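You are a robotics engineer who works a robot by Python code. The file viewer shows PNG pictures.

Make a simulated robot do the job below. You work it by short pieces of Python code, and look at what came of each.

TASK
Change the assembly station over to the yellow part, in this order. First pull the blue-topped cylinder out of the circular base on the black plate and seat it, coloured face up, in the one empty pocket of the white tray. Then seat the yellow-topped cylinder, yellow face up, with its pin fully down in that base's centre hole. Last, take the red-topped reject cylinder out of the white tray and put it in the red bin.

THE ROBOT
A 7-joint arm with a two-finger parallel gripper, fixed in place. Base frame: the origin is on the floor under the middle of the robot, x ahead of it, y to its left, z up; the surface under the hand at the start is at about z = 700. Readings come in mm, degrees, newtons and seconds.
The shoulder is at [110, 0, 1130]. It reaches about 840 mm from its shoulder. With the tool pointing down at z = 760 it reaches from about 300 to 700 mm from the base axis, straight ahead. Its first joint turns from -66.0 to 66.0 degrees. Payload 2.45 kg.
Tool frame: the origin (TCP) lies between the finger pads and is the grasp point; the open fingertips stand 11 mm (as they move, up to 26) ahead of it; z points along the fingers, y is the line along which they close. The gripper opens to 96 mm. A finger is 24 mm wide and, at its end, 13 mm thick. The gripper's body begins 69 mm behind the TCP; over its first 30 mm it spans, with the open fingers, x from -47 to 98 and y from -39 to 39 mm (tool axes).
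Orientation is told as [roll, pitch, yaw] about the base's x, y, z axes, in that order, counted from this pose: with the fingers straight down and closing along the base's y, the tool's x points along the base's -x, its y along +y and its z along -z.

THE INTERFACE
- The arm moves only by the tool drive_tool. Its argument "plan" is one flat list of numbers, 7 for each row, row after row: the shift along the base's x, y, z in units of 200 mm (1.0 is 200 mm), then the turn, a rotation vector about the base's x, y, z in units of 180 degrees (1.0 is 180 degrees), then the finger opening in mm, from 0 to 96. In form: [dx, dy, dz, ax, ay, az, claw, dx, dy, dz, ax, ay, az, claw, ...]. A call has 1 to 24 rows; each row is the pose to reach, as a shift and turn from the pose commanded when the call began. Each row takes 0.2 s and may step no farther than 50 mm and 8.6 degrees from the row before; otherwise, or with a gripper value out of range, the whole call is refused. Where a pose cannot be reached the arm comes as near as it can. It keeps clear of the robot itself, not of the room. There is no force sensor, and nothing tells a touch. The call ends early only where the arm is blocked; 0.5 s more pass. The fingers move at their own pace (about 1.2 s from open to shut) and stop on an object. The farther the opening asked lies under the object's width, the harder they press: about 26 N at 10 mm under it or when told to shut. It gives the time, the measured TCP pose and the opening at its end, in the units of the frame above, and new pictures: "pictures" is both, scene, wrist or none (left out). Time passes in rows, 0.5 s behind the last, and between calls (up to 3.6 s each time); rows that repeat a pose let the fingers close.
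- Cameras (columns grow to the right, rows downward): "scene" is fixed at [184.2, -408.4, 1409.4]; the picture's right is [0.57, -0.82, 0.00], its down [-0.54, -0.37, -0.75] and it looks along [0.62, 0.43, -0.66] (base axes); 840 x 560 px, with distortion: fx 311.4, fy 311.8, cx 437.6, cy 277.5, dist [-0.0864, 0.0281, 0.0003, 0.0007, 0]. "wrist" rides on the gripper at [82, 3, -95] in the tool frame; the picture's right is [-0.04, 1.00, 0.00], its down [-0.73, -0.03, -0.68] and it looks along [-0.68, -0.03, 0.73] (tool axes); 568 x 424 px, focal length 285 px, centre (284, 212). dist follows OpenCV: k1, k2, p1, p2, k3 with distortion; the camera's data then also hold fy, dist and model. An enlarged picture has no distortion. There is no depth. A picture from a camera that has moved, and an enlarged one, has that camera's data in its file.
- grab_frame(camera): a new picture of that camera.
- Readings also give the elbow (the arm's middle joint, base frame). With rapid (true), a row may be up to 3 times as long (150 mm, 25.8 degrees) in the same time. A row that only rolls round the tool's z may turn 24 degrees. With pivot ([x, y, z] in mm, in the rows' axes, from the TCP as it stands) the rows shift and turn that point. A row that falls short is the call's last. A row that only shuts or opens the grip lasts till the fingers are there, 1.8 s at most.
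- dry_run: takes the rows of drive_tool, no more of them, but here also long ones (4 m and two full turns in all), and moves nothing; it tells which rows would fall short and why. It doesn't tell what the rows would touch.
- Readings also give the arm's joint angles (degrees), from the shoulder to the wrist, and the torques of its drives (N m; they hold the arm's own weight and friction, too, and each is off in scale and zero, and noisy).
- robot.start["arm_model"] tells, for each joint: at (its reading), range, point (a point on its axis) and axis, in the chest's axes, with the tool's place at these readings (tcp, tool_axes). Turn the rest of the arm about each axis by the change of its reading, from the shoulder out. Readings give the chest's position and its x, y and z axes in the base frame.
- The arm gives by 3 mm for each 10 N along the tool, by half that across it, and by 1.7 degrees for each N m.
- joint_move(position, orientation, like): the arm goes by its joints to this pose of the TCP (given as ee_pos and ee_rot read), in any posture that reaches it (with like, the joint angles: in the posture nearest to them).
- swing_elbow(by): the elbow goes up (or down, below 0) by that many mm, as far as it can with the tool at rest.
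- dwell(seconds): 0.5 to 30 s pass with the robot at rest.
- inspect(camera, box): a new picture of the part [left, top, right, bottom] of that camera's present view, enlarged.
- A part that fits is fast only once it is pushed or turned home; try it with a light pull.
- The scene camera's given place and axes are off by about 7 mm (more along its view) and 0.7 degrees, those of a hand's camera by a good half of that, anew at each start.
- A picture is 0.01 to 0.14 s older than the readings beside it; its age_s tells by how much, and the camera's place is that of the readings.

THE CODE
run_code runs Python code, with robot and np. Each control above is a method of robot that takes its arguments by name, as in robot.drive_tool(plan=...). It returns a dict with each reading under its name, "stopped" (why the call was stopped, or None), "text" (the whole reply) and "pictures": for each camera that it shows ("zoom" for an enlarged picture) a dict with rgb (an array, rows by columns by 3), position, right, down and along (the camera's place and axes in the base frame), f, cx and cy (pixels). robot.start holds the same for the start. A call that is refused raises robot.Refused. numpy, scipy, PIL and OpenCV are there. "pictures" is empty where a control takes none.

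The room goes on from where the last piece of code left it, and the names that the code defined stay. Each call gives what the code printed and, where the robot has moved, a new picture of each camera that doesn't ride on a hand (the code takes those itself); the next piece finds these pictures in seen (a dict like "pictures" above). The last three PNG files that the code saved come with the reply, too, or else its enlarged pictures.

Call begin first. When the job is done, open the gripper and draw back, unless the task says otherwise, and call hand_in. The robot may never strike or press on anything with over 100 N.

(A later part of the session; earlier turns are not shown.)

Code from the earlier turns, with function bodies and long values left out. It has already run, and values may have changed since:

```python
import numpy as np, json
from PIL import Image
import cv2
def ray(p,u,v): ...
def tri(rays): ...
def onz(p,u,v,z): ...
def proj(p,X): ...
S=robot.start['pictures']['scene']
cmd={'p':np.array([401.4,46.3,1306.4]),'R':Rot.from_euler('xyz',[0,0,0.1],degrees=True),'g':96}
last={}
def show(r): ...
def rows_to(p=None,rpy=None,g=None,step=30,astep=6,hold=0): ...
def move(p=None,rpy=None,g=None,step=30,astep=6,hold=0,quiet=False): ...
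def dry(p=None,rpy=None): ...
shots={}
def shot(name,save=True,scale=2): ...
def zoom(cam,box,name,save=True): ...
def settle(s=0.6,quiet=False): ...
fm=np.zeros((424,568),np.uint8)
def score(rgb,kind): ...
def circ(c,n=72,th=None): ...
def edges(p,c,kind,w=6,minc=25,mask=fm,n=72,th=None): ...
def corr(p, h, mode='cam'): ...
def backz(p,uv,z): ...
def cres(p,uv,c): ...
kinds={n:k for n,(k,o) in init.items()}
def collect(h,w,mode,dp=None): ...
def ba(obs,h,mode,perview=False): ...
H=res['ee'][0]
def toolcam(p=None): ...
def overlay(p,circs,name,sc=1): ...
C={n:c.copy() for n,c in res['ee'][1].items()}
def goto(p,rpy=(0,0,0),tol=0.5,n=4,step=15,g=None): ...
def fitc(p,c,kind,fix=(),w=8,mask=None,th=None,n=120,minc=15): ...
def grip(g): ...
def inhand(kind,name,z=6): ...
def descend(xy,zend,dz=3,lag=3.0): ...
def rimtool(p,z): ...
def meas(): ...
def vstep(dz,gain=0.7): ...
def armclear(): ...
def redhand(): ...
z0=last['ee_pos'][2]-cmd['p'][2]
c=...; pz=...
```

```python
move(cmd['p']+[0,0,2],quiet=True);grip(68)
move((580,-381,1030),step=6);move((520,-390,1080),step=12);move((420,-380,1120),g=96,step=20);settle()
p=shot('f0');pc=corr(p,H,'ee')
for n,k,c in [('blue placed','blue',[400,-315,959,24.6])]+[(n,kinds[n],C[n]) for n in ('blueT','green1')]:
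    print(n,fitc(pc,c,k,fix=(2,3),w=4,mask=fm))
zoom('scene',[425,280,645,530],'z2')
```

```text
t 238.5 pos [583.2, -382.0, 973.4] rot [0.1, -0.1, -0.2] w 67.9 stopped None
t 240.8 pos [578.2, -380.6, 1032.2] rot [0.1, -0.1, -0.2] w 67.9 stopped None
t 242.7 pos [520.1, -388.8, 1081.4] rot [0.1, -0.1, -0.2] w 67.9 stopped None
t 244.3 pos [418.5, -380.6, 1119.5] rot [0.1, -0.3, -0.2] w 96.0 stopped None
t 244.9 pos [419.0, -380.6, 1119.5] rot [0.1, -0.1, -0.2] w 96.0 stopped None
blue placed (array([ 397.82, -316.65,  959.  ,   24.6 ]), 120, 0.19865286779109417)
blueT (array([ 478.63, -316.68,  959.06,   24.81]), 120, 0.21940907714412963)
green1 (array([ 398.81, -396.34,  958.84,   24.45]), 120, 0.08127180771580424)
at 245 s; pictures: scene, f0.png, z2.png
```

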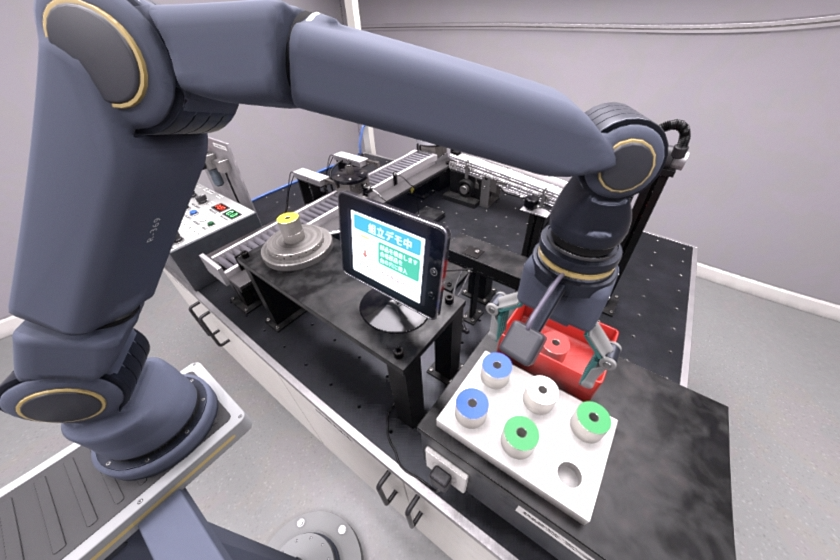

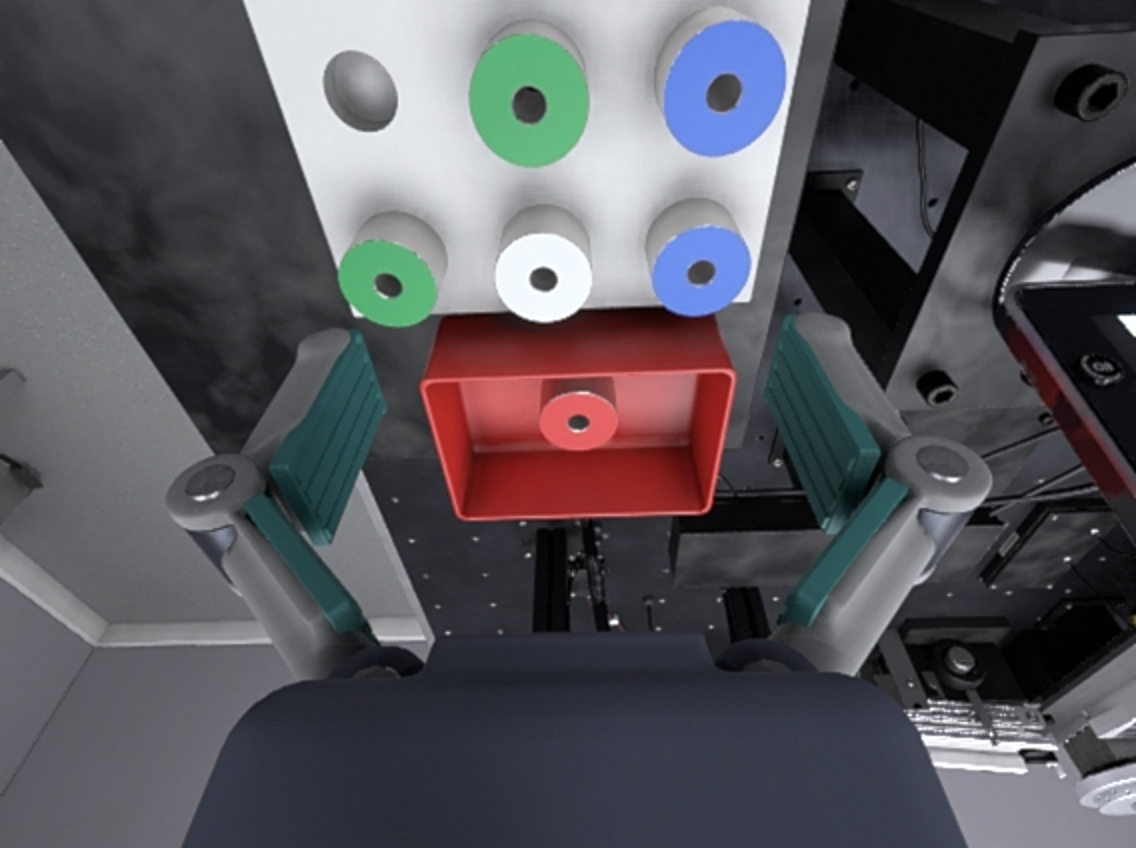

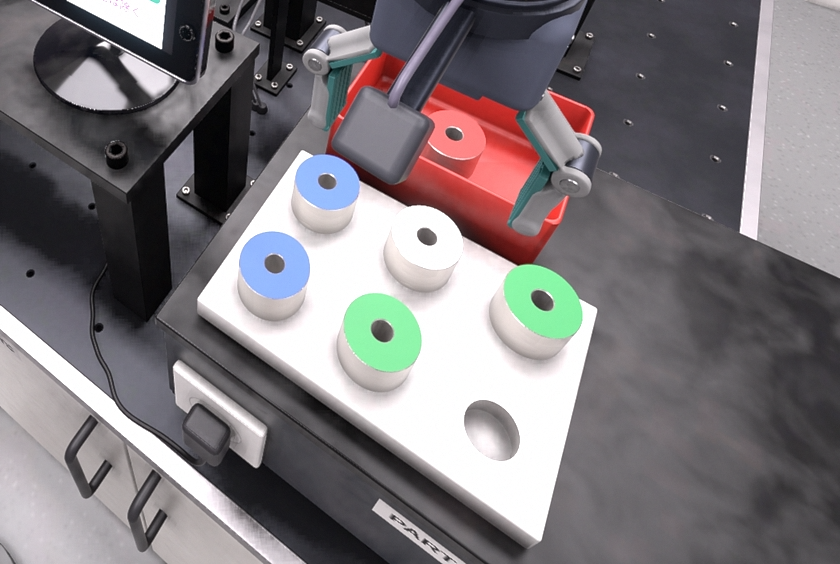

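```python
move((380,-340,1290),step=25);move((401.4,46.3,1306.4),step=25);settle(1.5)
f=robot.grab_frame(camera='scene')['pictures']['scene']['rgb']
d=np.abs(cv2.GaussianBlur(f.astype(np.float32),(0,0),1)-cv2.GaussianBlur(S['rgb'].astype(np.float32),(0,0),1)).max(2)
Image.fromarray(np.clip(d*4,0,255).astype(np.uint8)).save('diff.png')
zoom('scene',[230,180,370,310],'z1');zoom('scene',[410,280,650,540],'z2')
```

```text
t 247.0 pos [378.0, -338.4, 1291.4] rot [0.0, -0.1, -0.2] w 96.0 stopped None
t 250.7 pos [400.0, 49.1, 1306.6] rot [0.0, -0.1, -0.3] w 96.0 stopped None
t 252.2 pos [400.0, 48.7, 1306.6] rot [0.1, -0.1, -0.2] w 96.0 stopped None
at 252 s; pictures: scene, diff.png, z1.png, z2.png
```

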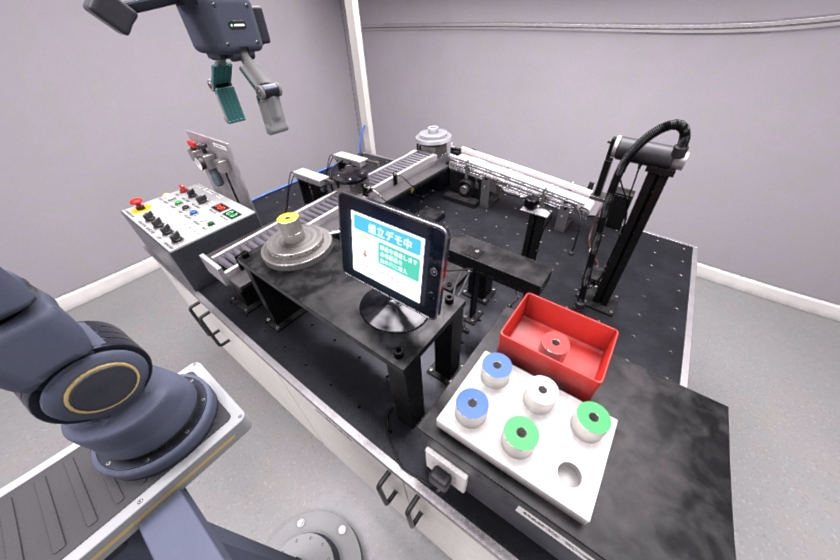

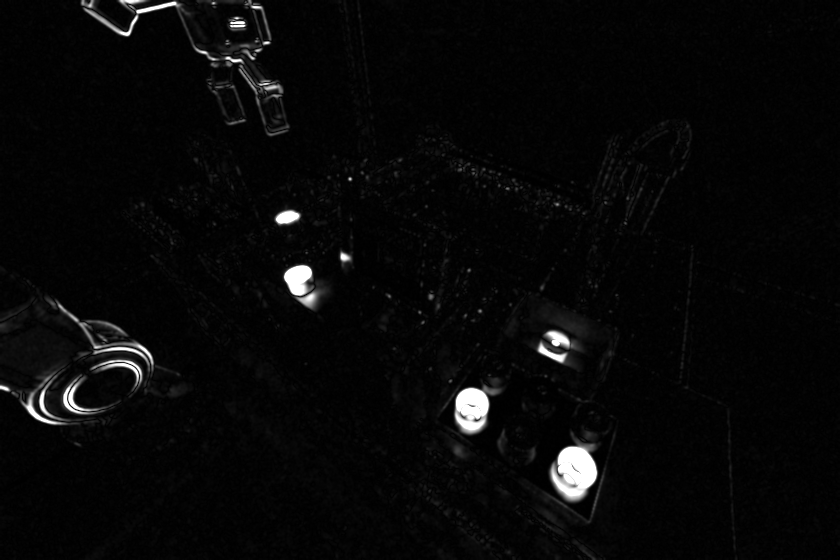

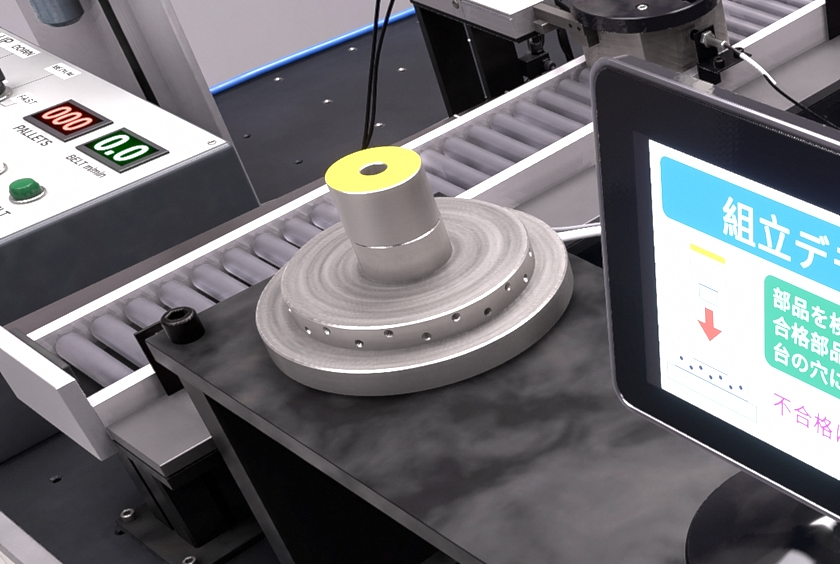

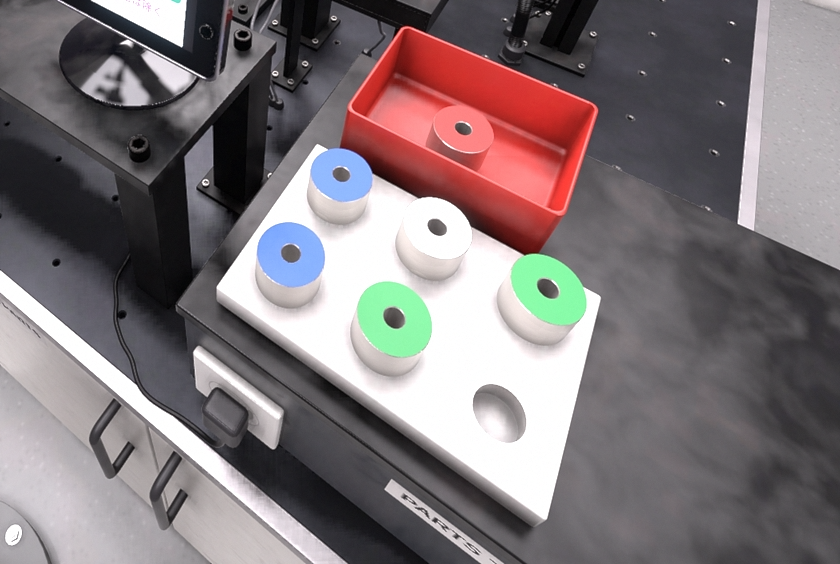

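Request:
hand_in()

```text
Handed in.
```

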